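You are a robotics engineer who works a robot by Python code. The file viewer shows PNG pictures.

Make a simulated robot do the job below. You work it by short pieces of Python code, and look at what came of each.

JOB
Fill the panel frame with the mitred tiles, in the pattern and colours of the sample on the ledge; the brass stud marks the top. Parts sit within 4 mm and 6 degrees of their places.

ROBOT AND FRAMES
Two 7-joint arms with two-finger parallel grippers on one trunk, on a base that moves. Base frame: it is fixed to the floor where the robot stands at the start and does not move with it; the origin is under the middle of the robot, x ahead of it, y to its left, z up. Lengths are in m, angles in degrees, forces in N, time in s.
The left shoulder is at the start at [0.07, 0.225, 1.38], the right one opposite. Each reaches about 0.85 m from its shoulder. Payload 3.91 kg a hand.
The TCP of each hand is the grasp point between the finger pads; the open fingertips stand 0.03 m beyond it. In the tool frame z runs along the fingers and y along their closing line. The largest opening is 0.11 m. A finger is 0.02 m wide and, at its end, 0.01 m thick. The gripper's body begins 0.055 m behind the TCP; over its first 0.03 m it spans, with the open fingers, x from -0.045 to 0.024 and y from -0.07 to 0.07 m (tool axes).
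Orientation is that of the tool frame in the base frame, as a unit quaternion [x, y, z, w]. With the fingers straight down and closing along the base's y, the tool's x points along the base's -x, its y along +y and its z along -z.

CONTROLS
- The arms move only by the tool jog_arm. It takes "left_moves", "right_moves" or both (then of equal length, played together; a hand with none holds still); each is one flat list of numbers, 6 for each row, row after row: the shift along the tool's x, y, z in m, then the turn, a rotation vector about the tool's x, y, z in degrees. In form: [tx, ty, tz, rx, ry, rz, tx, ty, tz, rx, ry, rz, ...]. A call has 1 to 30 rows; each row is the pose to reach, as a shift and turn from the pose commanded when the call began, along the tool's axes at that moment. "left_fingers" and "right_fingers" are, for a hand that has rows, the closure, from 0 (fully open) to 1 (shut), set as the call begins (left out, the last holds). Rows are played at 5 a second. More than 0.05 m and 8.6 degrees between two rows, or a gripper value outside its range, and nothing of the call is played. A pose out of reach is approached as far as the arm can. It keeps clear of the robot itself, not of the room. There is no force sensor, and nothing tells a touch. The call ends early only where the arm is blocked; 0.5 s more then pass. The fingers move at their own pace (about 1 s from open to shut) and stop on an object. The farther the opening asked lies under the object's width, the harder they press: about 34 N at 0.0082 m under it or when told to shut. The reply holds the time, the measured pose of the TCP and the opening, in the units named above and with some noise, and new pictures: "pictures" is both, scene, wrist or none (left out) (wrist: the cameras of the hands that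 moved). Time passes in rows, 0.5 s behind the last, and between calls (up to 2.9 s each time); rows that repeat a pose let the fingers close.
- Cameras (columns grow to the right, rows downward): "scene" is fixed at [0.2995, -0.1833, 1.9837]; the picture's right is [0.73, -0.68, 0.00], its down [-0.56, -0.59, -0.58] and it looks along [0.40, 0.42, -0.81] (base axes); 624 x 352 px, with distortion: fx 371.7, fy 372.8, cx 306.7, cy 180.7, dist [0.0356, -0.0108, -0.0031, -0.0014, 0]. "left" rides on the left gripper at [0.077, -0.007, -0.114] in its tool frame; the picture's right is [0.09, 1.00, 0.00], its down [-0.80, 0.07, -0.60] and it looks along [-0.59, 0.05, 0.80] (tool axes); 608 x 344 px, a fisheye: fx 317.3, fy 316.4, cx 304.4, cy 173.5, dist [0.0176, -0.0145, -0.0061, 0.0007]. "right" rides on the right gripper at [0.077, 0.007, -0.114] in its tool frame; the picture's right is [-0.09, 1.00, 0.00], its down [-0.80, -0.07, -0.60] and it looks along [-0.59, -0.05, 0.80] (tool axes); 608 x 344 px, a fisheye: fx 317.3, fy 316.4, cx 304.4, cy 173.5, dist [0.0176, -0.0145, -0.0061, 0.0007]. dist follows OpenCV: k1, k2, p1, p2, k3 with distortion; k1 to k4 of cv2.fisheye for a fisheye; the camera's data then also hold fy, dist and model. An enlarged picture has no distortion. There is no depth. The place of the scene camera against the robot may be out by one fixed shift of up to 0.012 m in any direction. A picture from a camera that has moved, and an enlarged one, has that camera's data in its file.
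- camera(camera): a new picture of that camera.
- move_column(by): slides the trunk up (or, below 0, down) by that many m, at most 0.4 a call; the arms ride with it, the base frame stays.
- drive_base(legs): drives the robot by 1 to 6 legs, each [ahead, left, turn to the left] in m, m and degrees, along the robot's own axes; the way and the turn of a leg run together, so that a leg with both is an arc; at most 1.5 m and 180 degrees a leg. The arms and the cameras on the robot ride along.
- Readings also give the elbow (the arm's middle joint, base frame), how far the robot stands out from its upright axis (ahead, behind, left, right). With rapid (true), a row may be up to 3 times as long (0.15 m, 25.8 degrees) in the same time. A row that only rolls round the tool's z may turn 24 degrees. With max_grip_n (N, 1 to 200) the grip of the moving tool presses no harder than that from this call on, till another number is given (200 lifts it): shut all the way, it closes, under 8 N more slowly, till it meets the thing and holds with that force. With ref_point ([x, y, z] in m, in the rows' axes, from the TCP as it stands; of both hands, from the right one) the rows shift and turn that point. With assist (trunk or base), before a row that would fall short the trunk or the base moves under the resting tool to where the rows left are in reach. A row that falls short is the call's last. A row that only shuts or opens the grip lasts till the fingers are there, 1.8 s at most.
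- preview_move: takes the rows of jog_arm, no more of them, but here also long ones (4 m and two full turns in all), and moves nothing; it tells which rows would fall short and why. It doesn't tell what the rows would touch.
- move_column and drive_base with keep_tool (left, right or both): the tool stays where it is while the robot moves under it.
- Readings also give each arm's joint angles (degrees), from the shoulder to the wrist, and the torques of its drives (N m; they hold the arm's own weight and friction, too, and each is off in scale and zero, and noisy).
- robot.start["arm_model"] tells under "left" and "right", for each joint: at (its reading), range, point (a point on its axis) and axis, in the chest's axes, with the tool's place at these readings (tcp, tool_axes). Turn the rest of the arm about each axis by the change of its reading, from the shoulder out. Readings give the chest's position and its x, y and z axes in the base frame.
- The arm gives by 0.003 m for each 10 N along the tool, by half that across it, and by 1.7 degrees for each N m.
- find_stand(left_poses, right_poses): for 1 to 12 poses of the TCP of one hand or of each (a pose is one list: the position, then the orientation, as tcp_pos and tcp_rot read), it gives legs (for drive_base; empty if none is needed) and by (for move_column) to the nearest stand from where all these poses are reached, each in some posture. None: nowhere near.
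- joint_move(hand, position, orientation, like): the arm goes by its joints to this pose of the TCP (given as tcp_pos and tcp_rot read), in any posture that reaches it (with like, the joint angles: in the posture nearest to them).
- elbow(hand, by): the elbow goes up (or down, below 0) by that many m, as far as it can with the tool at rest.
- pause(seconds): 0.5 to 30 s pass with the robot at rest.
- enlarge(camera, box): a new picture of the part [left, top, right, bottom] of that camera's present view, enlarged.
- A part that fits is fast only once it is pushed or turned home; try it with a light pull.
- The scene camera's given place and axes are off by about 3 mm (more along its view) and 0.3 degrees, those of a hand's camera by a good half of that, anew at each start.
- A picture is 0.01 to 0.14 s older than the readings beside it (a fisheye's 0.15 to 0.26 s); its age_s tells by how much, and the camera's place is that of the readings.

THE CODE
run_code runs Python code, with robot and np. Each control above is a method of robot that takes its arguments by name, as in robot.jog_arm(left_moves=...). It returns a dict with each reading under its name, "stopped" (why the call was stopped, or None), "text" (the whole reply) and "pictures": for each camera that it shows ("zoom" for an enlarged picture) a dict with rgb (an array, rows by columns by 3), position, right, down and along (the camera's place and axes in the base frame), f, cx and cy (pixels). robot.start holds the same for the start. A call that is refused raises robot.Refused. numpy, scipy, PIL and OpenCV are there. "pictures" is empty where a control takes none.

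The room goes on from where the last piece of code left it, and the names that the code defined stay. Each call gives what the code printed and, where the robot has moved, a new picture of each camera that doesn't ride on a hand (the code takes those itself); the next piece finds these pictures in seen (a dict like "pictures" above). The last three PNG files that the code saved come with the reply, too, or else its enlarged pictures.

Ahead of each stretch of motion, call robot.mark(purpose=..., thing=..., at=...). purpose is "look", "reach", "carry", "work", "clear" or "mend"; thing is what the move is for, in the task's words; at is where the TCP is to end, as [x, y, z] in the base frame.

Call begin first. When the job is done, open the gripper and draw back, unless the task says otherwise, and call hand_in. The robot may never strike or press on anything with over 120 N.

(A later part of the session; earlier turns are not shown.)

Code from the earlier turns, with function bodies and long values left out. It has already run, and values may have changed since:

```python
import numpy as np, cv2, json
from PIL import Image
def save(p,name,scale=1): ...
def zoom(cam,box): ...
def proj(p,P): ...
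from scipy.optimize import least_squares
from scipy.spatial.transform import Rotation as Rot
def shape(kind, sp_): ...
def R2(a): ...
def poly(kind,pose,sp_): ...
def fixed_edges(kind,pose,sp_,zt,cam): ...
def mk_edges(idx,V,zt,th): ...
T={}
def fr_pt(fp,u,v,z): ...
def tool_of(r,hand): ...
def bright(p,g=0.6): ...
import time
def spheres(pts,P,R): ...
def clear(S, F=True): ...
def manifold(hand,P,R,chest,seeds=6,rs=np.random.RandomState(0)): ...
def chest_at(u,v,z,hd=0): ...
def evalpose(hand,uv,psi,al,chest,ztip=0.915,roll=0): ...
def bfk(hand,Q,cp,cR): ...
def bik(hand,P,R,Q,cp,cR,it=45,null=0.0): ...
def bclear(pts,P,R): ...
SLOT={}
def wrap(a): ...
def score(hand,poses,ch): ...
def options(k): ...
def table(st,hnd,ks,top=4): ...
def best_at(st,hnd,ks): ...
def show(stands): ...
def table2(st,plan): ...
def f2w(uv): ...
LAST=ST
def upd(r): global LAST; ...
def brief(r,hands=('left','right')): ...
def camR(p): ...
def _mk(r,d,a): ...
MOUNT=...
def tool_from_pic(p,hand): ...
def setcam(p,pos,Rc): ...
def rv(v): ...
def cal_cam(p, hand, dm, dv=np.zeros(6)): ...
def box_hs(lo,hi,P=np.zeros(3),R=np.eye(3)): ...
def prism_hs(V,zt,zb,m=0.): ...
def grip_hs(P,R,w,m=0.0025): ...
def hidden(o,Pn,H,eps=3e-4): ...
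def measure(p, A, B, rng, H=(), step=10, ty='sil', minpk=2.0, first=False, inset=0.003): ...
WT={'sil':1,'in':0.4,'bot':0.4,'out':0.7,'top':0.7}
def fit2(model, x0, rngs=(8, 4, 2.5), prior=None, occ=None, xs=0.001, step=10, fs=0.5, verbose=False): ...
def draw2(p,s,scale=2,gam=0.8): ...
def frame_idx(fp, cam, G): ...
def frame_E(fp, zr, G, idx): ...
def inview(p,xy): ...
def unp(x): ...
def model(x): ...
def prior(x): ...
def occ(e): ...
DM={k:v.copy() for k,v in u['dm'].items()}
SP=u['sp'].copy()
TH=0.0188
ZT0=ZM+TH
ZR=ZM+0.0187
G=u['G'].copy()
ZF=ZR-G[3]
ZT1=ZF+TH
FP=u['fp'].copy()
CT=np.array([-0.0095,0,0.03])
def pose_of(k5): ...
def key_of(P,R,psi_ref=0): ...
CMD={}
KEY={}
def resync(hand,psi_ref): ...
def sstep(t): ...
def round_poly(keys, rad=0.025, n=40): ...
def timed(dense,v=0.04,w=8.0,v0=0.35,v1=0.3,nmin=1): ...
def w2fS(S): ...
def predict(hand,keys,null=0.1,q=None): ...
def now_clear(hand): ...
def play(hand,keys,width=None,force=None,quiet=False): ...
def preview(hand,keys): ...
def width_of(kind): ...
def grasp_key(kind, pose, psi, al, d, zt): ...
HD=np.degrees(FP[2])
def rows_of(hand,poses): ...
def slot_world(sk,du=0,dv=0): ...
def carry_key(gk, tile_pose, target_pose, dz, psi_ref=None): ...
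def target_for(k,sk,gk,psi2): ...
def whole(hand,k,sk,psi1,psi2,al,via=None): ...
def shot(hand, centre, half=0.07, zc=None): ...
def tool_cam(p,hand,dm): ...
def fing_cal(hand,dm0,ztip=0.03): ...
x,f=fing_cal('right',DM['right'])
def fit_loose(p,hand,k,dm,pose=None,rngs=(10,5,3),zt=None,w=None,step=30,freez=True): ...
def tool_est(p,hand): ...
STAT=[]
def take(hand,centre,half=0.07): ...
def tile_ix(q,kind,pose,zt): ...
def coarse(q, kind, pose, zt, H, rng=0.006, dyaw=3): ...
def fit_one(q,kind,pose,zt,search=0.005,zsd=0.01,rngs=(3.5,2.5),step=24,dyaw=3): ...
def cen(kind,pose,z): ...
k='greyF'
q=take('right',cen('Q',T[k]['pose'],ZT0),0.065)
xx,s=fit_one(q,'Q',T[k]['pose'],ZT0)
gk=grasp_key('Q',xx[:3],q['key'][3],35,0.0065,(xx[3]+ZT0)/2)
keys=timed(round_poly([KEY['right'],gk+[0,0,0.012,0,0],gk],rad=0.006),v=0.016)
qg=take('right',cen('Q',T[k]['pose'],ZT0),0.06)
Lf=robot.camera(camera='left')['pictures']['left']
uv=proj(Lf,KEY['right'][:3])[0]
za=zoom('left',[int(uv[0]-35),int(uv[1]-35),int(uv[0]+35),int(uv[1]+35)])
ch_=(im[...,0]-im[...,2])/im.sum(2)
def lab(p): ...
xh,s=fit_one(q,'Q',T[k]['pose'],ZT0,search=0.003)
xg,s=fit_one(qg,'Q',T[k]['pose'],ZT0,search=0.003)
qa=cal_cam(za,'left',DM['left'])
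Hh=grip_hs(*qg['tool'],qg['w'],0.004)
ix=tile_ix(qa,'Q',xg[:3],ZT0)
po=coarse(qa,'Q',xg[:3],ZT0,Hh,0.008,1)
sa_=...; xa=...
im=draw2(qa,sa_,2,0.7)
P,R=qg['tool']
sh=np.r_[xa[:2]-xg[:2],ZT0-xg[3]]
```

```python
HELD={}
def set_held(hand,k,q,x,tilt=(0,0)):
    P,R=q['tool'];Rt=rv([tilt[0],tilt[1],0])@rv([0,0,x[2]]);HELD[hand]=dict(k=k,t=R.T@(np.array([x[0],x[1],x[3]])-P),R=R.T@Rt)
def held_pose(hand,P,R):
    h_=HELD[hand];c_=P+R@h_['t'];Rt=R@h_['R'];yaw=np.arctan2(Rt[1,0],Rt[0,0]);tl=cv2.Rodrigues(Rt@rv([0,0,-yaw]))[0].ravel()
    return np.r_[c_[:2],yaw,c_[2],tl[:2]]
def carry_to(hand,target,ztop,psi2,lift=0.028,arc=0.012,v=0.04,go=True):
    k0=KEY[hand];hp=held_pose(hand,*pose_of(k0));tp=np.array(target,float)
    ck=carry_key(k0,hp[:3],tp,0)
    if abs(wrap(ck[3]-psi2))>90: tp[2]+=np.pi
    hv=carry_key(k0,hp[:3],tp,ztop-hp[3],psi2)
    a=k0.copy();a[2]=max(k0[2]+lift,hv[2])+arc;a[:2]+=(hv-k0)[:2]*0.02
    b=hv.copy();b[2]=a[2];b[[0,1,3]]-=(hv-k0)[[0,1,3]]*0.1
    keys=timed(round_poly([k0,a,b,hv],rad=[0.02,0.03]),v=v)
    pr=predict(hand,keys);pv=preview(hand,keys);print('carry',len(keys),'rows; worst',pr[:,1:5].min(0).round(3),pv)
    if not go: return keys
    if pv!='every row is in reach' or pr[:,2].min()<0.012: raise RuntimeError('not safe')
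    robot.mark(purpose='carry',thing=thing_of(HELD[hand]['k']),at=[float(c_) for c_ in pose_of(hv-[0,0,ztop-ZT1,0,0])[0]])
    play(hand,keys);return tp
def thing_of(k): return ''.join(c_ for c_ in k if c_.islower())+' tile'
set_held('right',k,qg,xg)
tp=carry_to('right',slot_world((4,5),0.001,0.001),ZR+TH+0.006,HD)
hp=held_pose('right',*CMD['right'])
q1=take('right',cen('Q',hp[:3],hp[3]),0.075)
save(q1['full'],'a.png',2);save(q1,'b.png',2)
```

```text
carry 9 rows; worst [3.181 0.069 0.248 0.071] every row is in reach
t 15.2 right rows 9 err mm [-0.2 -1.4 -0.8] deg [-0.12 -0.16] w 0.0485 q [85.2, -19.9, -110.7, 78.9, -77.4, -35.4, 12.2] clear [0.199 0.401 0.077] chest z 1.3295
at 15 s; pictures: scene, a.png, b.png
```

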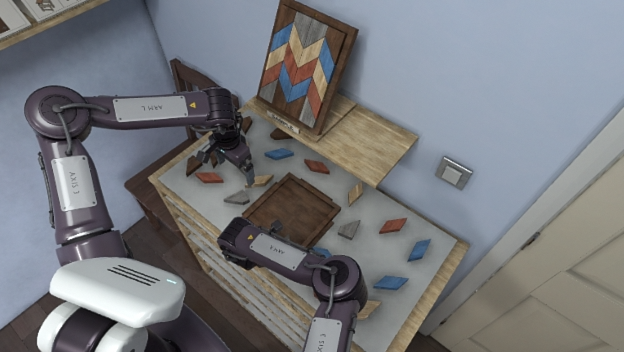

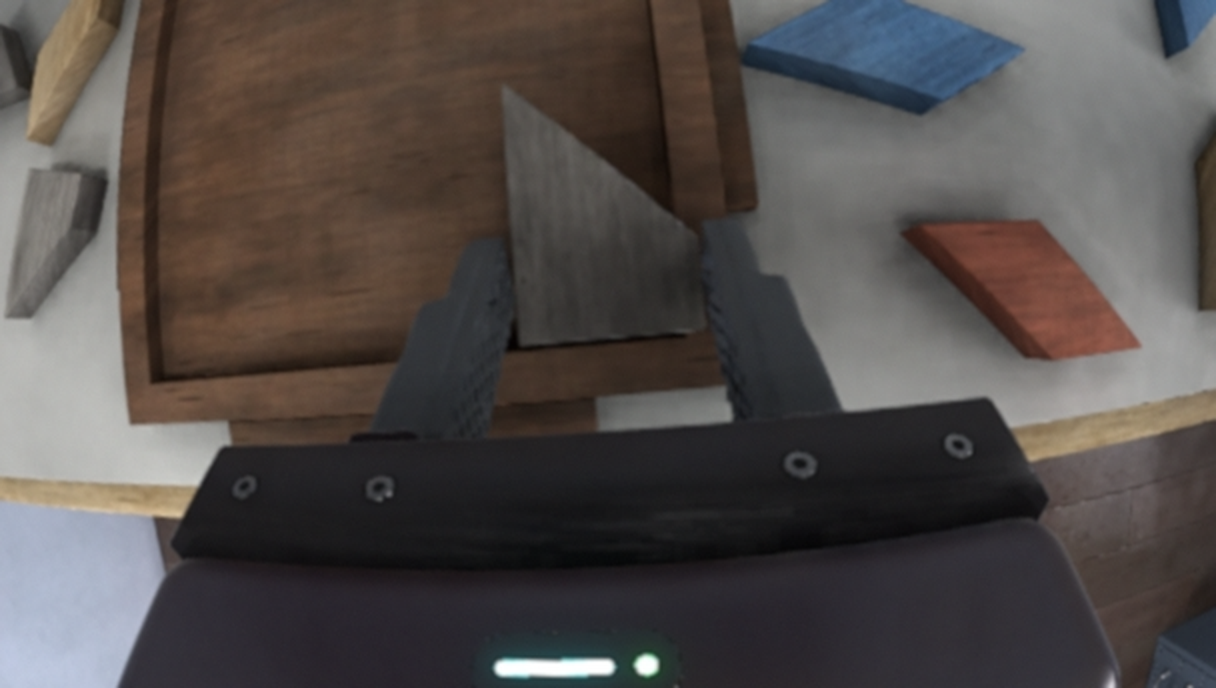

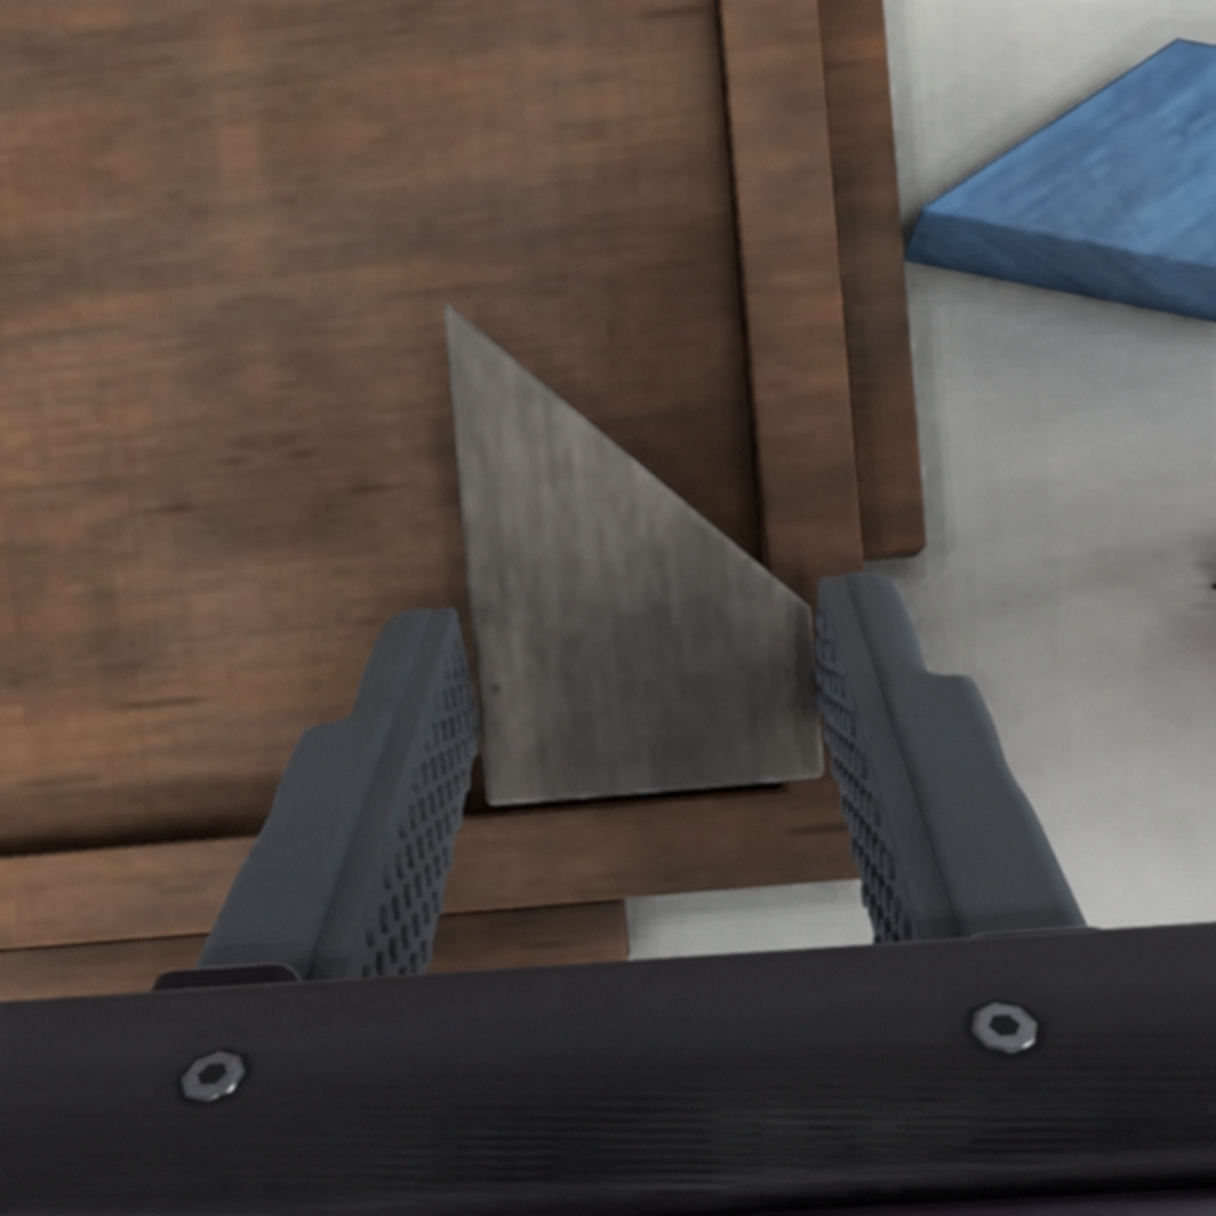

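```python
PL={}   # slot -> dict(k, kind, pose in frame coordinates)
def also(q,box):
    p=zoom(q['hand'],box);lab(p);r=setcam(p,q['position'],camR(q))
    for k_ in('tool','w','hand','key','cmd'): r[k_]=q[k_]
    return r
def coarse_E(pairs,H,rng=0.004,step=0.0003):
    g_=np.arange(-rng,rng+1e-9,step);dx,dy=[a.ravel() for a in np.meshgrid(g_,g_)];tot=np.zeros(len(dx));cache={}
    for q,A,B,ty,id_ in pairs:
        if ty=='bot': continue
        if id(q['rgb']) not in cache: im=lab(q);cache[id(q['rgb'])]=(cv2.Sobel(im,cv2.CV_32F,1,0)/8,cv2.Sobel(im,cv2.CV_32F,0,1)/8)
        gx,gy=cache[id(q['rgb'])];n=int(np.linalg.norm(B-A)/0.004)
        pe=A+np.linspace(.04,.96,n)[:,None]*(B-A);pe=pe[(pe-q['position'])@q['along']>0.03]
        if not len(pe): continue
        uv=proj(q,pe);pe=pe[(uv.min(1)>25)&(uv.max(1)<583)&~hidden(q['position'],pe,H(id_))]
        if len(pe)<2: continue
        tg=proj(q,pe+1e-3*(B-A))-proj(q,pe);tg/=np.linalg.norm(tg,axis=1,keepdims=True);N=np.c_[-tg[:,1],tg[:,0]]
        uv=proj(q,(pe[None]+np.c_[dx,dy,0*dx][:,None]).reshape(-1,3)).reshape(len(dx),-1,2).astype(np.float32)
        val=np.linalg.norm(cv2.remap(gx,uv[...,0],uv[...,1],1)*N[None,:,0,None]+cv2.remap(gy,uv[...,0],uv[...,1],1)*N[None,:,1,None],axis=2)
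        tot+=np.sqrt(np.minimum(val,20)).sum(1)
    i=int(tot.argmax());return np.array([dx[i],dy[i]])
def tile3(kind,x):
    V=np.c_[shape(kind,SP),np.zeros(4)]@(rv([x[4],x[5],0])@rv([0,0,x[2]])).T+[x[0],x[1],x[3]]
    return V,-(rv([x[4],x[5],0]))[:,2]*TH
def fit_held(q,hand,tsd=0.02,zsd=0.002,search=0.0015):
    kind=T[HELD[hand]['k']]['kind'];x0=held_pose(hand,*q['tool']);H=grip_hs(*q['tool'],q['w'],0.0012);x1=x0.copy()
    if search: x1[:3]=coarse(q,kind,x0[:3],x0[3],H,search,1.5)
    ix=tile_ix(q,kind,x1[:3],x1[3])
    def model(x):
        V,dn=tile3(kind,x);return [(q,V[i]+dn*(ty=='bot'),V[j]+dn*(ty=='bot'),ty,'h') for i,j,ty in ix]
    x,s=fit2(model,x1,rngs=(4,2.5,2),occ=lambda e:H,xs=np.array([1e-3,1e-3,2e-2,1e-3,2e-2,2e-2]),step=14,prior=lambda x:0.4*np.r_[(x[3]-x0[3])/zsd,(x[4:6]-x0[4:6])/tsd])
    s.rms=np.sqrt(np.mean(np.concatenate(s.parts)**2));s.x0=x0;return x,s
def f_pose(fp,pf): return np.r_[fp[:2]+R2(fp[2])@pf[:2],pf[2]+fp[2]]
def to_f(fp,pw): return np.r_[R2(-fp[2])@(pw[:2]-fp[:2]),(pw[2]-fp[2]+np.pi)%(2*np.pi)-np.pi]
def fit_panel(qs,extra=(),fp0=None,psd=None,search=0.004,zsd=0.001,freeG=False,near=None):
    q=qs[0];fp0=FP.copy() if fp0 is None else fp0;Hg=grip_hs(*q['tool'],q['w'],0.002)+list(extra) if 'tool' in q else list(extra)
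    sks=list(PL);fi_=frame_idx(fp0,q['position'],G)
    def hs(sk,m): return prism_hs(poly(PL[sk]['kind'],f_pose(fpc,PL[sk]['pose']),SP),ZT1-0.0004-m,ZF,m)
    ixs={}
    for sk in sks:
        ixs[sk]=[(i,j,'top') for i,j,ty in fixed_edges(PL[sk]['kind'],f_pose(fp0,PL[sk]['pose']),SP,ZT1,q['position']) if ty!='bot']
    def model(x):
        fp=x[:3];E=[];Gx=np.r_[x[-3:],G[3]] if freeG else G
        for p in qs:
            E+=[(p,*e) for e in frame_E(fp,ZR+x[3],Gx,[f_ for f_ in fi_ if not f_[2]])]
            for n_,sk in enumerate(sks):
                E+=[(p,*e,sk) for e in mk_edges(ixs[sk],poly(PL[sk]['kind'],f_pose(fp,x[6+3*n_:9+3*n_]),SP),ZT1+x[3],TH)]
        if abs(x[4])+abs(x[5])>0:
            Rt=rv([x[4],x[5],0]);o=np.r_[q['position'][:2],ZT1]
            E=[(e[0],Rt@(e[1]-o)+o,Rt@(e[2]-o)+o,e[3],e[4]) for e in E]
        return E
    x0=np.r_[fp0,0,0,0,np.concatenate([PL[sk]['pose'] for sk in sks]) if sks else [],G[:3] if freeG else []];x1=x0.copy()
    fpc=fp0.copy();Hf=Hg+[hs(sk,0.0008) for sk in sks]
    occ=lambda id_:Hf if isinstance(id_,str) else Hg
    if search:
        x1[:2]+=coarse_E(model(x0),occ,search);fpc=x1[:3].copy();Hf=Hg+[hs(sk,0.0008) for sk in sks]
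    sd=np.concatenate([np.array([1,1,12.])*(PL[sk].get('sd',0.0003) if psd is None else psd) for sk in sks]) if sks else np.zeros(0)
    def prior(x): return 0.4*np.r_[(x[:2]-x0[:2])/0.004,(x[2]-x0[2])/0.01,x[3]/zsd,x[4:6]/0.002,(x[6:6+len(sd)]-x0[6:6+len(sd)])/sd,(x[-3:]-G[:3])/0.001 if freeG else []]
    x,s=fit2(model,x1,rngs=(4.5,2.5,2),occ=lambda e:occ(e[4]),xs=np.r_[1e-3,1e-3,1e-2,1e-3,1e-2,1e-2,np.tile([1e-3,1e-3,2e-2],len(sks)),[1e-3]*(3*freeG)],step=16,prior=prior)
    s.rms=np.sqrt(np.mean(np.concatenate(s.parts)**2));s.pl={sk:x[6+3*n_:9+3*n_] for n_,sk in enumerate(sks)}
    s.n={sk:sum(len(r_) for e,r_ in zip(s.E,s.parts) if e[4]==sk) for sk in sks}
    return x,s
def look_place(hand,show=True,freeG=False):
    kind=T[HELD[hand]['k']]['kind'];hp=held_pose(hand,*CMD[hand])
    q=take(hand,cen(kind,hp[:3],hp[3]),0.075)
    uv=proj(q['full'],[fr_pt(FP,a*0.14,b*0.115,ZR) for a in(-1,0,1) for b in(-1,0,1)]);lo=np.clip(uv.min(0),[90,0],None);hi=np.clip(uv.max(0),None,[518,230])
    qw=also(q,[int(lo[0]),int(lo[1]),int(hi[0]),int(hi[1])])
    xh,sh=fit_held(q,hand)
    ex=[prism_hs(poly(kind,xh[:3],SP),xh[3],xh[3]-TH,0.0012)]
    xp,sp_=fit_panel([q,qw],ex,freeG=freeG)
    rel=to_f(xp[:3],xh[:3]);hb=xh[3]-TH-(ZF+xp[3])
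    print('held moved',np.round((xh-sh.x0)*[1000,1000,57.3,1000,57.3,57.3],2),'tilt',np.round(np.degrees(xh[4:6]-xp[4:6]),2),'depth %.1f'%((xh[3]-q['key'][2])*1000),'rms %.2f'%sh.rms)
    print('frame',np.round((xp[:3]-FP)*[1000,1000,57.3],2),'dz %.2f'%(xp[3]*1000),'tilt',np.round(np.degrees(xp[4:6]),2),'rms %.2f'%sp_.rms,'| tile in frame',np.round(rel*[1000,1000,57.3],2),'bottom above floor %.1f'%(hb*1000))
    if show:
        im=draw2(q,sp_,1,0.7);im2=draw2(q,sh,1,0.7);m=(im2!=cv2.resize(bright(q,0.7)['rgb'],None,fx=1,fy=1)).any(2);im[m]=im2[m]
        Image.fromarray(cv2.resize(np.hstack([im,draw2(qw,sp_,1,0.7)]),None,fx=1.3,fy=1.3)).save('place.png')
    return dict(q=q,qw=qw,xh=xh,xp=xp,sp=sp_,sh=sh,rel=rel,hb=hb,kind=kind)
m1=look_place('right',freeG=True);print(m1['xp'][-3:]*1000,SLOT[(4,5)]['pose'])
```

```text
held moved [-0.43 -0.55  0.18  2.26 -0.42  0.61] tilt [-0.54  0.82] depth 7.7 rms 0.18
frame [ 0.41 -3.89  0.11] dz -0.72 tilt [-0.02 -0.01] rms 0.52 | tile in frame [-110.96  -69.74   -0.03] bottom above floor 18.4
[248.798  199.0687  16.1599] [-0.1115 -0.0744  0.    ]
at 15 s; pictures: place.png
```

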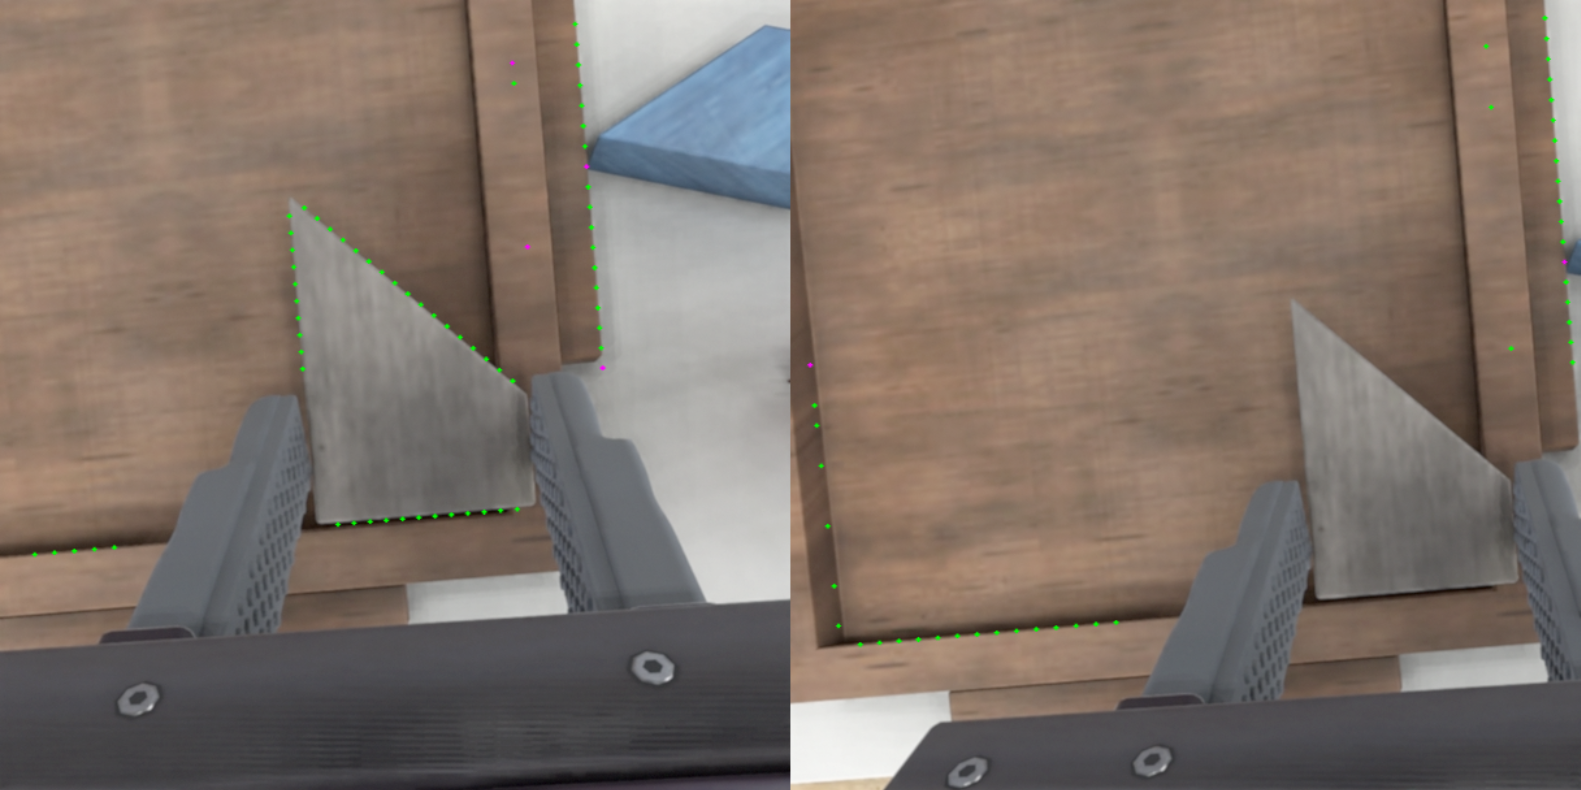

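```python
def labn(p):
    if '_g' not in p:
        im=cv2.GaussianBlur(p['rgb'].astype(np.float32),(0,0),0.6);b=cv2.GaussianBlur(p['rgb'].astype(np.float32),(0,0),0.9);sm=b.sum(2)+20
        p['_g']=np.dstack([im.mean(2)*1.0,(b[...,0]-b[...,2])/sm*900,(b[...,1]-(b[...,0]+b[...,2])/2)/sm*600]).astype(np.float32)
    return p['_g']
def lab(p):
    if '_h' not in p:
        b=cv2.GaussianBlur(p['rgb'].astype(np.float32),(0,0),0.6)
        p['_h']=np.dstack([b.mean(2)*1.5,(b[...,0]-b[...,2])*2.0,(b[...,1]-(b[...,0]+b[...,2])/2)*2.0]).astype(np.float32)
    return p['_h']
import inspect
_coarse=coarse
def coarse(q,*a,**k):
    q2=dict(q);q2['_h']=labn(q);return _coarse(q2,*a,**k)
_fit_panel=fit_panel
def fit_panel(qs,extra=(),search=0.008,**k): return _fit_panel(qs,extra,search=search,**k)
for qq in(q,qg):
    x_,s=fit_one(qq,'Q',T['greyF']['pose'],ZT0,search=0.003,rngs=(2.5,2));print(x_,s.rms,(x_[3]-qq['key'][2])*1000)
m1=look_place('right',freeG=True);print(m1['xp'][-3:]*1000,SLOT[(4,5)]['pose'])
```

```text
[ 0.7527  0.0507 -0.1586  0.9218] 0.4875714373718013 -24.255532217321353
[ 0.7531  0.0513 -0.1524  0.9216] 0.8075970003547689 5.846909243353182
held moved [-0.11 -0.32  0.15  0.14 -0.3   0.09] tilt [-0.44  0.28] depth 5.6 rms 0.09
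frame [-1.    5.8   0.14] dz -0.11 tilt [-0.01  0.01] rms 0.24 | tile in frame [-110.57  -79.29   -0.1 ] bottom above floor 15.7
[248.8123 199.4907  15.3921] [-0.1115 -0.0744  0.    ]
at 15 s; pictures: place.png
```

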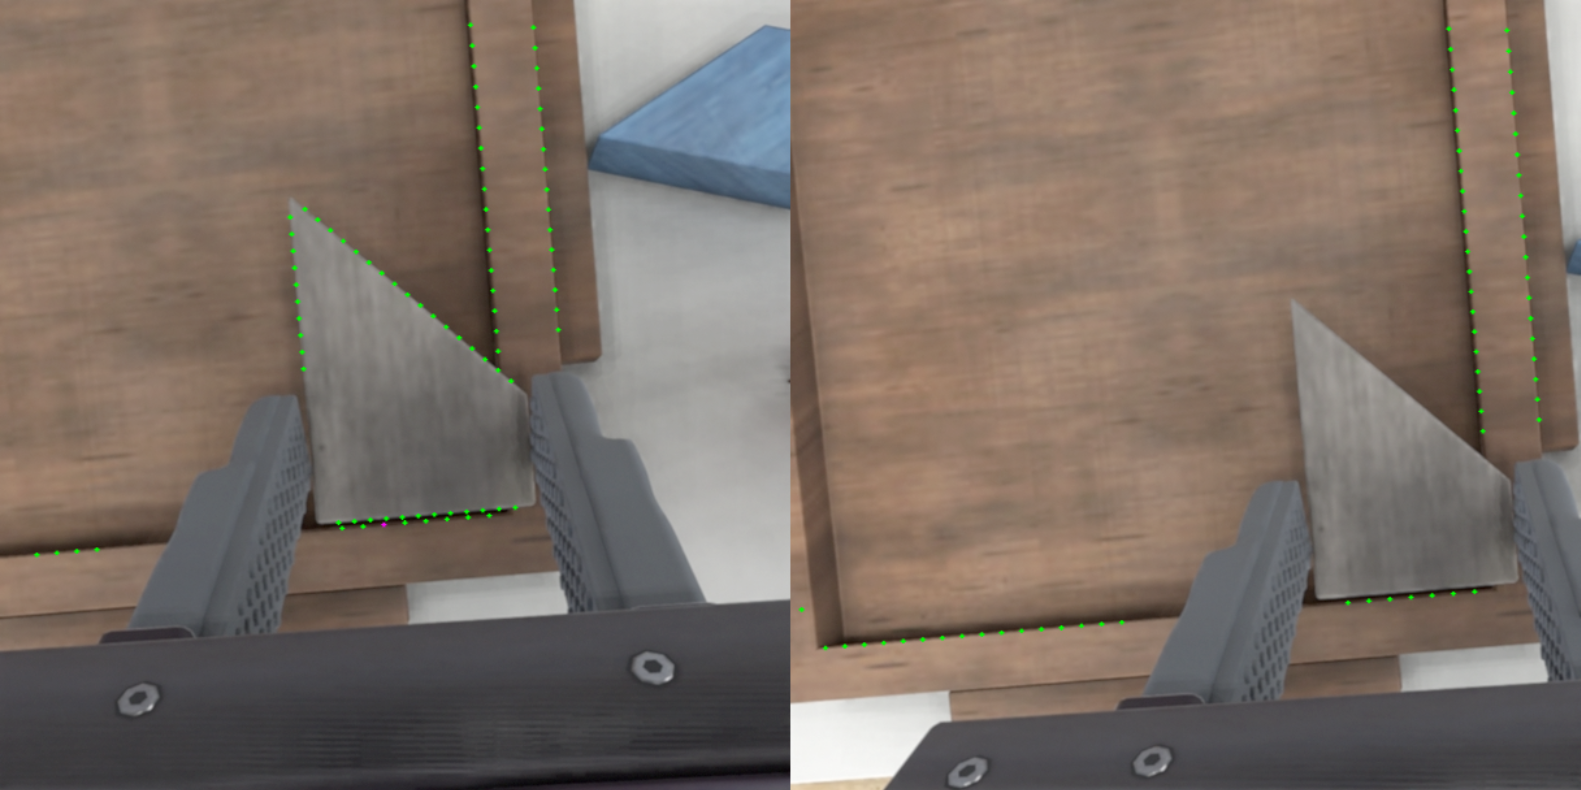

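```python
q=m1['q'];ql=also(q,[50,0,160,215]);print(q['key'],q['cmd'],LAST['right_tcp_rot'],Rot.from_matrix(CMD['right'][1]).as_quat())
E=frame_E(m1['xp'][:3],ZR+m1['xp'][3],G,[(3,'i',0),(3,'o',0),(3,'i',1),(0,'i',0),(0,'o',0)])
im=cv2.resize(bright(ql,0.7)['rgb'],None,fx=2,fy=2)
for e in E:
    for a in (proj(ql,e[0]+np.linspace(0,1,40)[:,None]*(e[1]-e[0]))+.5)*2: cv2.circle(im,(int(a[0]),int(a[1])),2,(0,255,0),-1)
Image.fromarray(im).save('a.png')
print(np.degrees(Rot.from_matrix(q['tool'][1]@CMD['right'][1].T).as_rotvec()))
```

```text
[ 0.5743  0.2326  0.9418  7.161  34.9301] [ 0.5743  0.2326  0.9418  7.2646 35.0171] [0.952, 0.06, 0.299, -0.017] [ 0.9518  0.0604  0.3002 -0.0191]
[-0.2627  0.0547 -0.1038]
at 15 s; pictures: a.png
```

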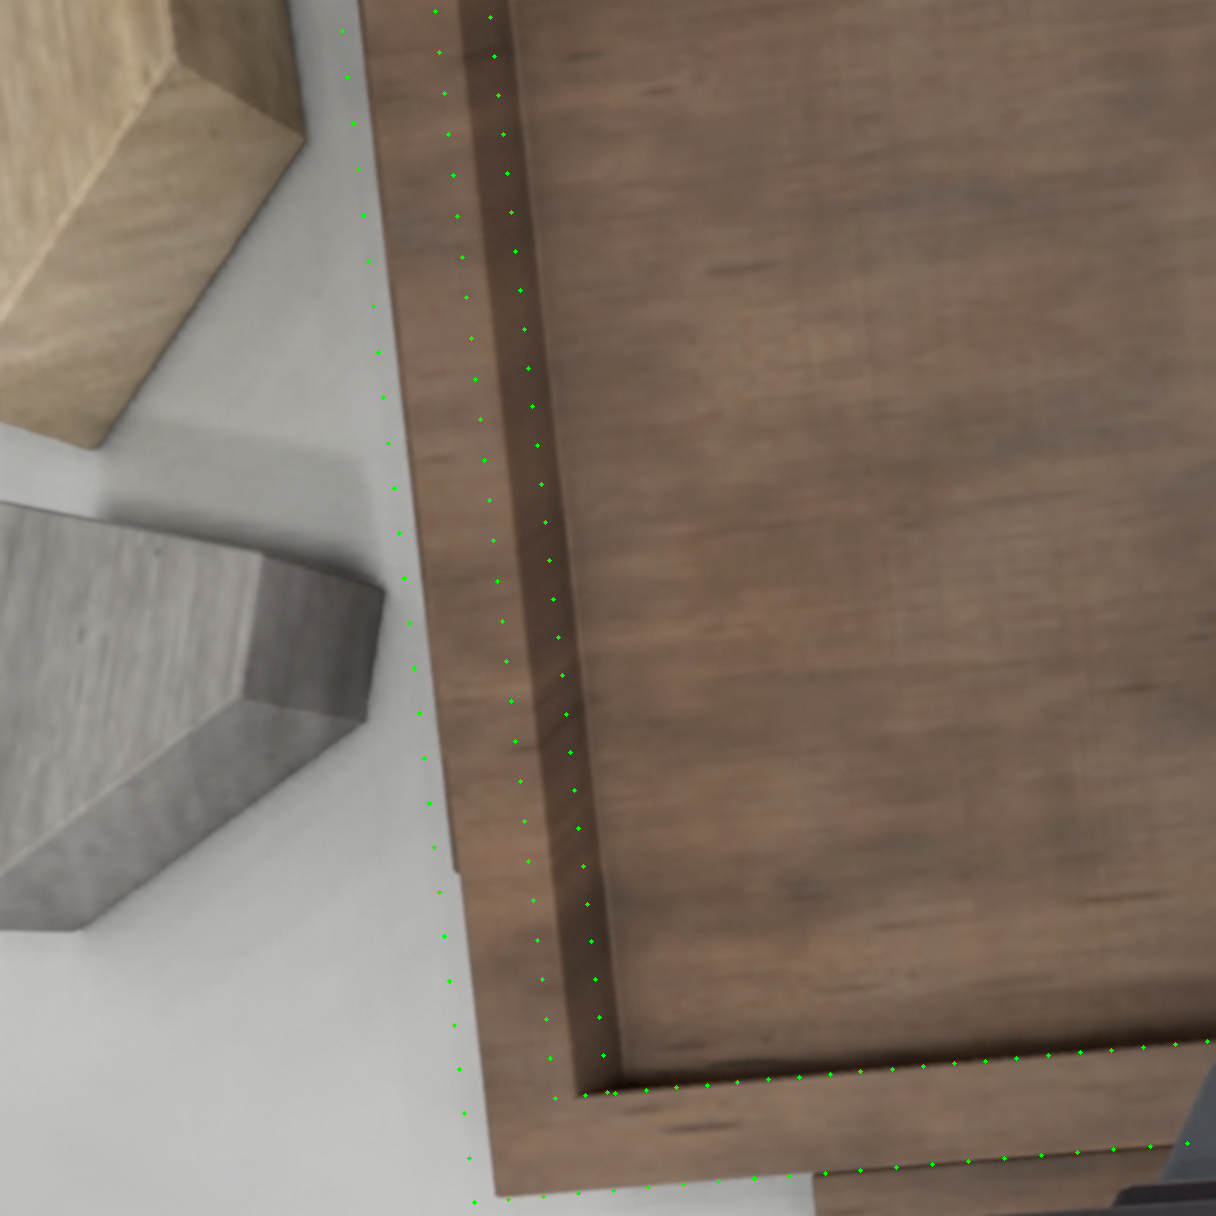

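```python
qr=also(q,[340,0,590,200]);ql2=also(q,[0,0,110,180])
def cam_move(p,d):
    r=setcam(p,p['position']+d[:3],rv(d[3:6])@camR(p));return r
loose=[('blue3',qr),('red3',qr),('greyD',ql2),('cream4',ql2)]
for k_,p_ in loose:
    x_,s=fit_one(p_,T[k_]['kind'],T[k_]['pose'],ZT0,search=0.009,zsd=0.01,rngs=(4,3,2));print(k_,np.round((x_-np.r_[T[k_]['pose'],ZT0])*[1000,1000,57.3,1000],2),round(s.rms,2))
    Image.fromarray(draw2(p_,s,1)).save('t_%s.png'%k_)
Image.fromarray(np.vstack([np.hstack([np.array(Image.open('t_%s.png'%k_)) for k_,_ in loose[i:i+2]]) for i in(0,2)])).save('a.png')
print(q['raw']['position'],q['position'],np.degrees(Rot.from_matrix(camR(q)@camR(q['raw']).T).as_rotvec()),DM['right'])
```

```text
blue3 [-1.72  6.05  0.05 -1.13] 0.29
red3 [-0.74  5.96  0.2  -2.3 ] 0.24
greyD [-1.33  3.48  0.06 -2.31] 0.49
cream4 [-2.81  2.05  0.12 -1.19] 0.3
[0.5645 0.2222 1.1105] [0.5647 0.2244 1.1096] [ 0.1348  0.0786 -0.2249] [ 0.0009  0.0006  0.0012 -0.0008  0.0001  0.004 ]
at 15 s; pictures: t_greyD.png, t_cream4.png, a.png
```

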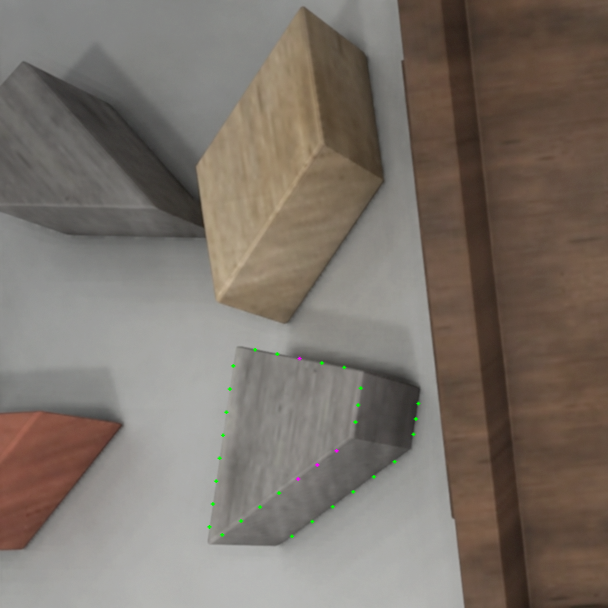

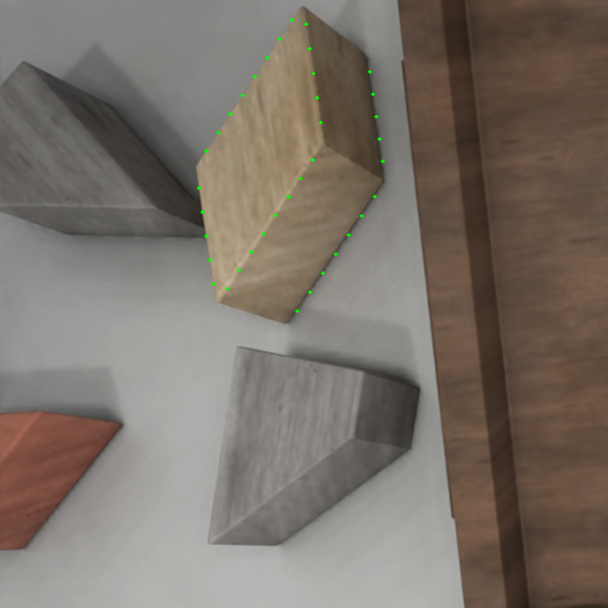

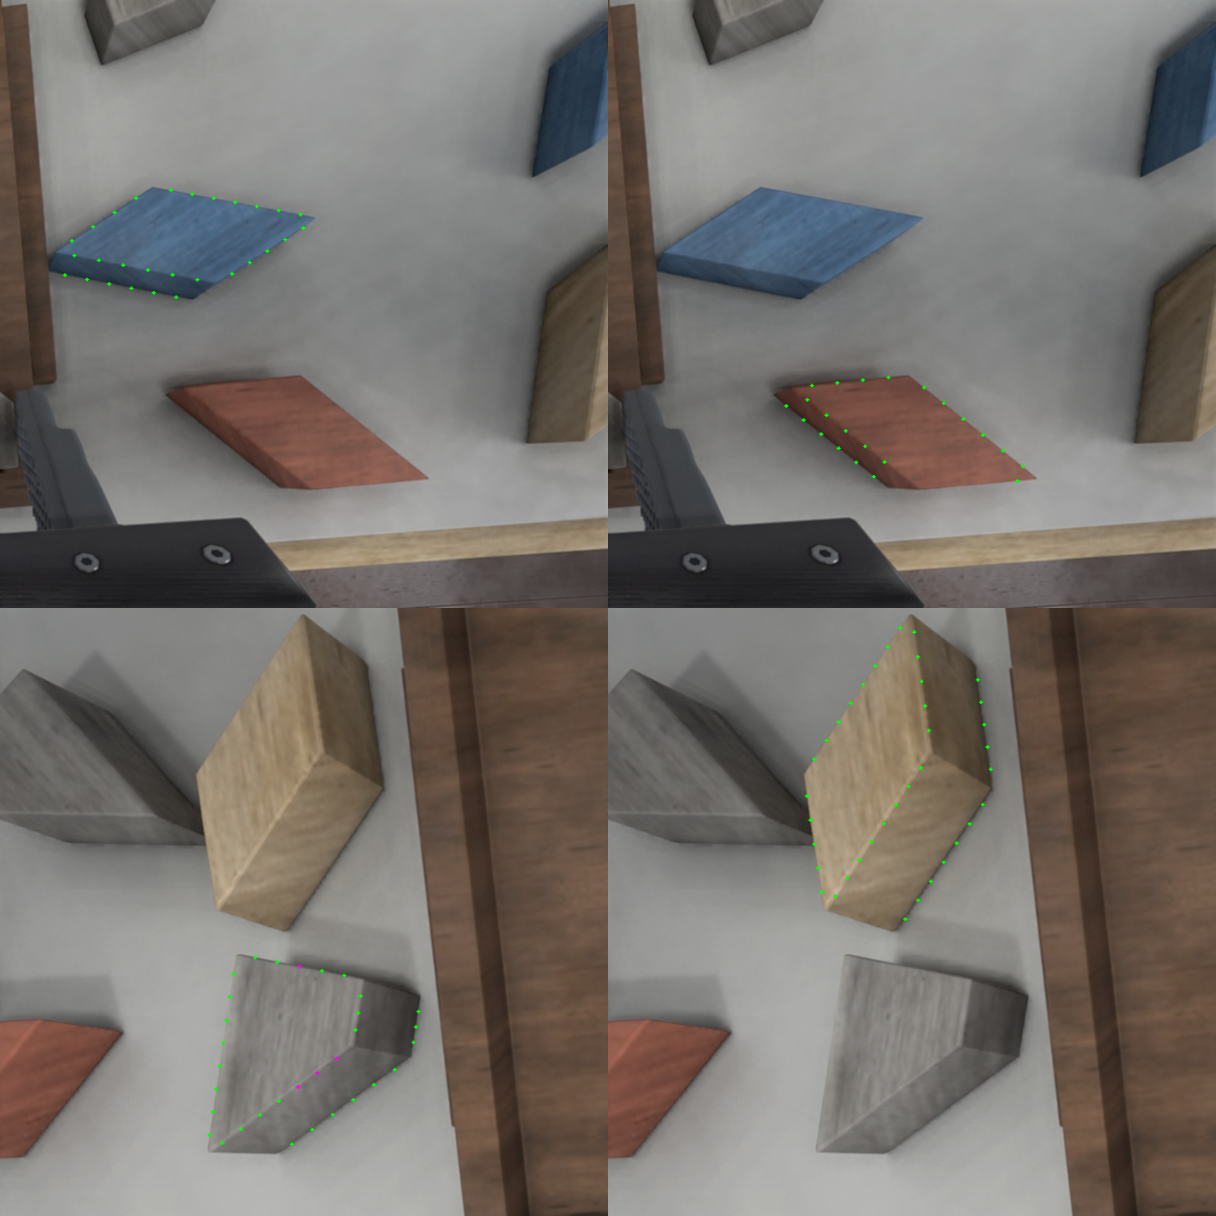

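```python
pics=[m1['q'],m1['qw'],ql,ql2,qr];Hg=grip_hs(*q['tool'],q['w'],0.002)+[prism_hs(poly('Q',m1['xh'][:3],SP),m1['xh'][3],m1['xh'][3]-TH,0.0015)]
fi_=frame_idx(FP,q['position'],G);lix={k_:tile_ix(p_,T[k_]['kind'],T[k_]['pose'],ZT0) for k_,p_ in loose}
def model(x):
    E=[]
    for p_ in pics[:3]:
        c_=cam_move(p_,x[:6]);E+=[(c_,*e) for e in frame_E(FP,ZR,np.r_[G[0],x[6:9]],fi_)]
    for n_,(k_,p_) in enumerate(loose):
        c_=cam_move(p_,x[:6]);E+=[(c_,*e,k_) for e in mk_edges(lix[k_],poly(T[k_]['kind'],x[11+3*n_:14+3*n_],SP),ZT0+x[9],x[10])]
    return E
x0=np.r_[0.001,-0.0053,0.003,0,0,-0.002,G[1:],0,TH,np.concatenate([T[k_]['pose'] for k_,_ in loose])]
x,s=fit2(model,x0,rngs=(9,5,3,2),occ=lambda e:Hg,step=16,prior=lambda x:0.4*np.r_[(x[6]-G[1])/0.0005,x[9]/0.0005,(x[11:]-x0[11:])/np.tile([.0008,.0008,.01],4)])
print('cam shift',x[:3]*1000,'rot',np.degrees(x[3:6]),x[6:11]*1000,(x[11:]-x0[11:]).reshape(-1,3)*[1000,1000,57.3],np.sqrt(np.mean(np.concatenate(s.parts)**2)))
Image.fromarray(np.vstack([np.hstack([draw2(p_,s,1) for p_ in pp]) for pp in((pics[0],pics[2]),pics[3:])])).save('a.png')
```

```text
cam shift [ 0.9036 -4.7361  2.9337] rot [-0.0728  0.0232 -0.111 ] [198.6041  15.7843   9.2698   0.6676  18.8539] [[-0.3369  0.357  -0.0729]
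 [-0.1703  0.787   0.0892]
 [-0.0835 -2.2072 -0.049 ]
 [-0.9737 -2.1617 -0.0025]] 0.5852928791250853
at 15 s; pictures: a.png
```

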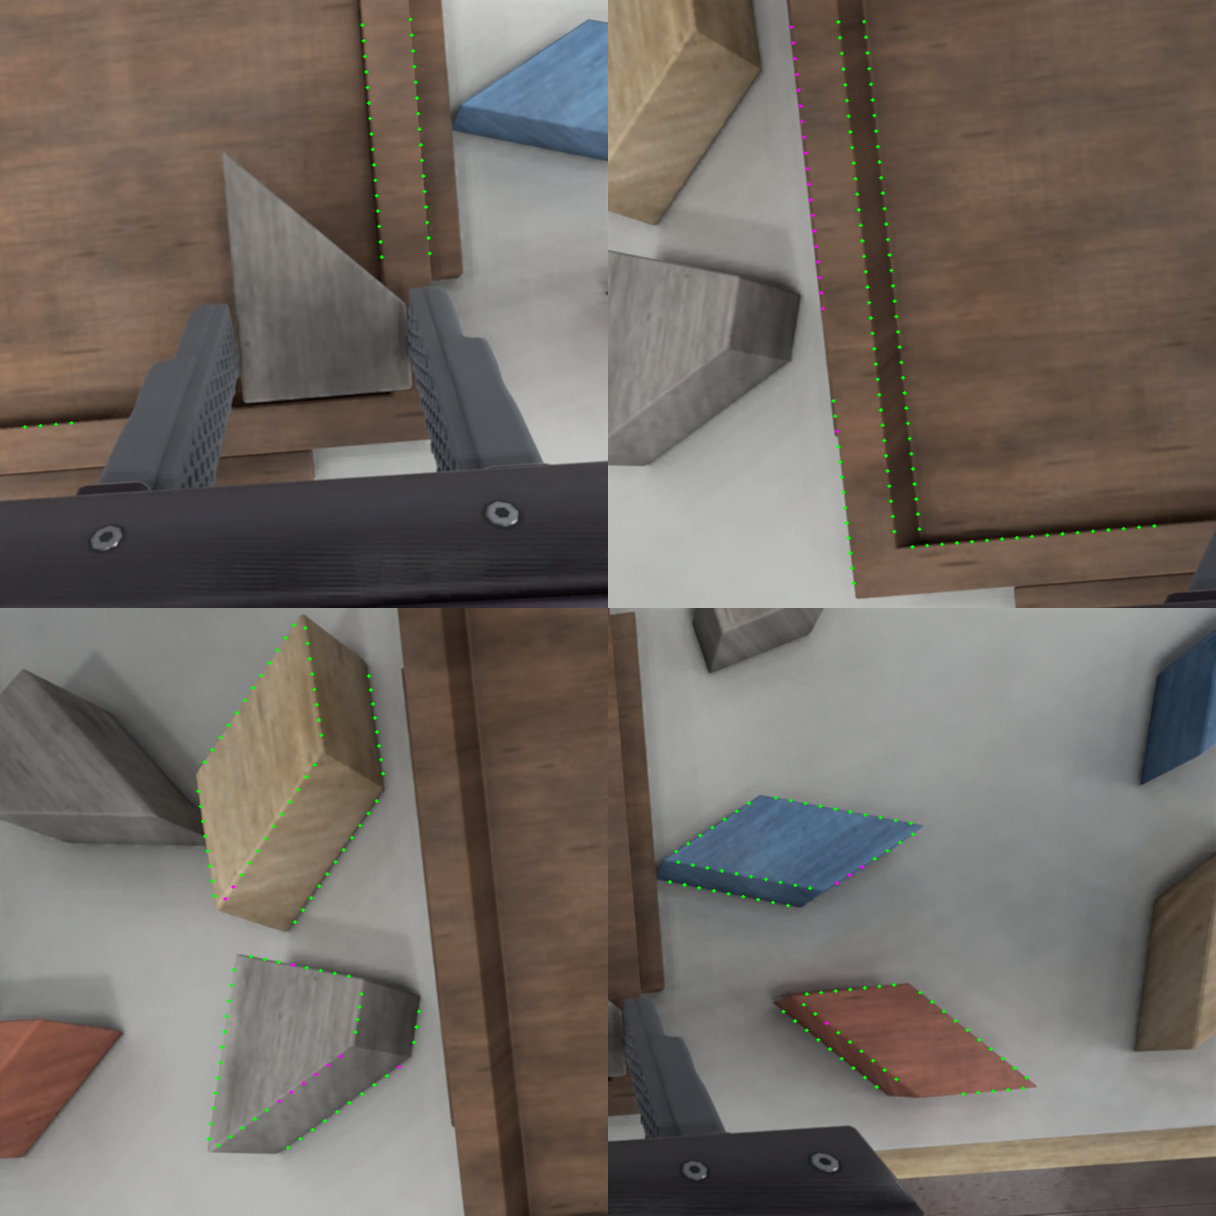

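```python
G[1]=0.1992;G[2]=0.0156;G[3]=0.0093
FOFF={'right':np.array([-0.001,0.005,0.002,-0.003]),'left':np.zeros(4)}
def fit_panel(qs,extra=(),off=np.zeros(4),psd=None,search=0.006,zs=(-0.003,-0.0015,0,0.0015,0.003),zsd=0.003,freeG=False):
    q=qs[0];fp0=FP+off[:3];Hg=(grip_hs(*q['tool'],q['w'],0.002) if 'tool' in q else [])+list(extra)
    sks=list(PL);fi_=[f_ for f_ in frame_idx(fp0,q['position'],G) if not f_[2]]
    ixs={sk:[(i,j,'top') for i,j,ty in fixed_edges(PL[sk]['kind'],f_pose(fp0,PL[sk]['pose']),SP,ZT1,q['position']) if ty!='bot'] for sk in sks}
    def edges(x):
        fp=x[:3];Gx=np.r_[x[-3:],G[3]] if freeG else G
        E=frame_E(fp,ZR+x[3],Gx,fi_)
        for n_,sk in enumerate(sks): E+=[(*e,sk) for e in mk_edges(ixs[sk],poly(PL[sk]['kind'],f_pose(fp,x[6+3*n_:9+3*n_]),SP),ZT1+x[3],TH)]
        if abs(x[4])+abs(x[5])>0:
            Rt=rv([x[4],x[5],0]);o=np.r_[q['position'][:2],ZT1];E=[(Rt@(e[0]-o)+o,Rt@(e[1]-o)+o,e[2],e[3]) for e in E]
        return E
    def model(x):
        E=edges(x);return [(p,*e) for p in qs for e in E]
    x0=np.r_[fp0,off[3],0,0,np.concatenate([PL[sk]['pose'] for sk in sks]) if sks else [],G[:3] if freeG else []];x1=x0.copy()
    def HF(x): return Hg+[prism_hs(poly(PL[sk]['kind'],f_pose(x[:3],PL[sk]['pose']),SP),ZT1+x[3]-0.0008,ZF,0.0003) for sk in sks]
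    Hf=HF(x0)
    if search:
        best=(-1,)
        for dz in zs:
            xz=x0.copy();xz[3]+=dz;d_,sc=coarse_E(model(xz),lambda id_:Hf if isinstance(id_,str) else Hg,search,0.0005)
            if sc>best[0]: best=(sc,d_,dz)
        x1[:2]+=best[1];x1[3]+=best[2];Hf=HF(x1)
    sd=np.concatenate([np.array([1,1,12.])*(PL[sk].get('sd',0.0003) if psd is None else psd) for sk in sks]) if sks else np.zeros(0)
    def prior(x): return 0.4*np.r_[(x[:2]-x0[:2])/0.006,(x[2]-x0[2])/0.01,(x[3]-x0[3])/zsd,x[4:6]/0.002,(x[6:6+len(sd)]-x0[6:6+len(sd)])/sd,(x[-3:]-G[:3])/0.0005 if freeG else []]
    x,s=fit3(edges,qs,x1,rngs=(4.5,2.5,2),occ=lambda id_:Hf if isinstance(id_,str) else Hg,xs=np.r_[1e-3,1e-3,1e-2,1e-3,1e-2,1e-2,np.tile([1e-3,1e-3,2e-2],len(sks)),[1e-3]*(3*freeG)],step=16,prior=prior)
    s.rms=np.sqrt(np.mean(np.concatenate(s.parts)**2));s.pl={sk:x[6+3*n_:9+3*n_] for n_,sk in enumerate(sks)}
    s.n={sk:sum(len(r_) for e,r_ in zip(s.E,s.parts) if e[4]==sk) for sk in sks}
    return x,s
def fit3(edges,qs,x0,rngs,occ,xs,step,prior,fs=0.4):
    # like fit2, for one set of edges seen in several pictures; vectorised
    x=np.array(x0,float)
    for rng in rngs:
        E=edges(x);M=[[measure(p,e[0],e[1],rng,occ(e[3]),step,e[2],first=(e[2]=='top')) for e in E] for p in qs];D_=[]
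        for p,Mp in zip(qs,M):
            ii=[i for i,m in enumerate(Mp) if m is not None]
            if ii: D_.append((p,np.concatenate([[i]*len(Mp[i]) for i in ii]),np.vstack([Mp[i] for i in ii]),np.concatenate([Mp[i][:,5]*WT[E[i][2]]*(0.5 if isinstance(E[i][3],str) and E[i][3][2]=='o' else 1) for i in ii])))
        def r(x):
            E2=edges(x);A=np.array([e[0] for e in E2]);B=np.array([e[1] for e in E2])
            return np.concatenate([((proj(p,A[i]+m[:,:1]*(B[i]-A[i]))-m[:,1:3])*m[:,3:5]).sum(1)*w for p,i,m,w in D_]+[prior(x)])
        s=least_squares(r,x,loss='soft_l1',f_scale=fs,x_scale=xs,max_nfev=12);x=s.x
    E=edges(x);s.E=[(p,*e) for p in qs for e in E];s.M=[m for Mp in M for m in Mp]
    s.parts=[((proj(e[0],e[1]+m[:,:1]*(e[2]-e[1]))-m[:,1:3])*m[:,3:5]).sum(1) if m is not None else np.zeros(0) for e,m in zip(s.E,s.M)]
    return x,s
def coarse_E(pairs,H,rng=0.004,step=0.0003):
    g_=np.arange(-rng,rng+1e-9,step);dx,dy=[a.ravel() for a in np.meshgrid(g_,g_)];tot=np.zeros(len(dx));cnt=0
    for q,A,B,ty,id_ in pairs:
        if ty=='bot': continue
        if '_s' not in q: im=cv2.GaussianBlur(lab(q),(0,0),0.8);q['_s']=(cv2.Sobel(im,cv2.CV_32F,1,0)/8,cv2.Sobel(im,cv2.CV_32F,0,1)/8)
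        gx,gy=q['_s'];n=max(3,int(np.linalg.norm(B-A)/0.006))
        pe=A+np.linspace(.06,.94,n)[:,None]*(B-A);pe=pe[(pe-q['position'])@q['along']>0.03]
        if not len(pe): continue
        uv=proj(q,pe);pe=pe[(uv.min(1)>15)&(uv.max(1)<593)&~hidden(q['position'],pe,H(id_))]
        if len(pe)<2: continue
        tg=proj(q,pe+1e-3*(B-A))-proj(q,pe);tg/=np.linalg.norm(tg,axis=1,keepdims=True);N=np.c_[-tg[:,1],tg[:,0]]
        uv=proj(q,(pe[None]+np.c_[dx,dy,0*dx][:,None]).reshape(-1,3)).reshape(len(dx),-1,2).astype(np.float32)
        gv=cv2.remap(gx,uv[...,0],uv[...,1],1)*N[None,:,0,None]+cv2.remap(gy,uv[...,0],uv[...,1],1)*N[None,:,1,None]
        val=np.linalg.norm(gv,axis=2)
        if not(isinstance(id_,str) and id_[2]=='o'): val=val*np.where(gv[...,0]<0,1,0.4)   # faces are brighter than the gap beside them
        tot+=np.sqrt(np.minimum(val,20)).sum(1)*(0.4 if isinstance(id_,str) and id_[2]=='o' else 1);cnt+=len(pe)
    i=int(tot.argmax());return np.array([dx[i],dy[i]]),tot[i]/cnt
def wide_shots(q):
    hand=q['hand'];pts_=np.array([fr_pt(FP,a*0.14,b*0.115,ZR) for a in np.linspace(-1,1,15) for b in np.linspace(-1,1,13)])
    uv=proj(q['full'],pts_);ok=(uv[:,0]>5)&(uv[:,0]<603)&(uv[:,1]>-20)&(uv[:,1]<344)&~hidden(q['position'],pts_,grip_hs(*q['tool'],q['w'])[:1])
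    uv=uv[ok];lo=np.clip(uv.min(0)-8,0,None);hi=np.clip(uv.max(0)+8,None,[608,344]);mid=(lo[0]+hi[0])/2
    return [also(q,[int(lo[0]),int(lo[1]),int(mid+6),int(hi[1])]),also(q,[int(mid-6),int(lo[1]),int(hi[0]),int(hi[1])])]
def look_place(hand,show=True,freeG=False,search=0.006,keep=True):
    kind=T[HELD[hand]['k']]['kind'];hp=held_pose(hand,*CMD[hand])
    q=take(hand,cen(kind,hp[:3],hp[3]),0.075);qs=[q]+wide_shots(q)
    xh,sh=fit_held(q,hand)
    ex=[prism_hs(poly(kind,xh[:3],SP),xh[3],xh[3]-TH,0.0012)]
    xp,sp_=fit_panel(qs,ex,off=FOFF[hand],freeG=freeG,search=search,zs=(-0.003,-0.0015,0,0.0015,0.003) if search>0.004 else (-0.001,0,0.001))
    rel=to_f(xp[:3],xh[:3]);hb=xh[3]-TH-(ZF+xp[3])
    print('held moved',np.round((xh-sh.x0)*[1000,1000,57.3,1000,57.3,57.3],2),'tilt',np.round(np.degrees(xh[4:6]-xp[4:6]),2),'depth %.1f'%((xh[3]-q['key'][2])*1000),'rms %.2f'%sh.rms)
    print('frame',np.round((xp[:3]-FP)*[1000,1000,57.3],2),'dz %.2f'%(xp[3]*1000),'tilt',np.round(np.degrees(xp[4:6]),2),'rms %.2f'%sp_.rms,'| tile in frame',np.round(rel*[1000,1000,57.3],2),'bottom above floor %.1f'%(hb*1000))
    if keep: FOFF[hand]=np.r_[xp[:3]-FP,xp[3]]
    if show:
        im=draw2(q,sp_,1,0.7);im2=draw2(q,sh,1,0.7);m=(im2!=cv2.resize(bright(q,0.7)['rgb'],None,fx=1,fy=1)).any(2);im[m]=im2[m]
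        Image.fromarray(np.hstack([draw2(qs[1],sp_,1,0.7),im,draw2(qs[2],sp_,1,0.7)])).save('place.png')
    return dict(q=q,qs=qs,xh=xh,xp=xp,sp=sp_,sh=sh,rel=rel,hb=hb,kind=kind,depth=xh[3]-q['key'][2])
t0=time.time();m1=look_place('right');print(time.time()-t0)
```

```text
held moved [-0.11 -0.31  0.14  0.16 -0.3   0.12] tilt [-0.46  0.34] depth 5.6 rms 0.08
frame [-1.2   5.27  0.02] dz -3.37 tilt [ 0.02 -0.01] rms 0.43 | tile in frame [-110.13  -79.02    0.02] bottom above floor 19.0
8.749072313308716
at 15 s; pictures: place.png
```

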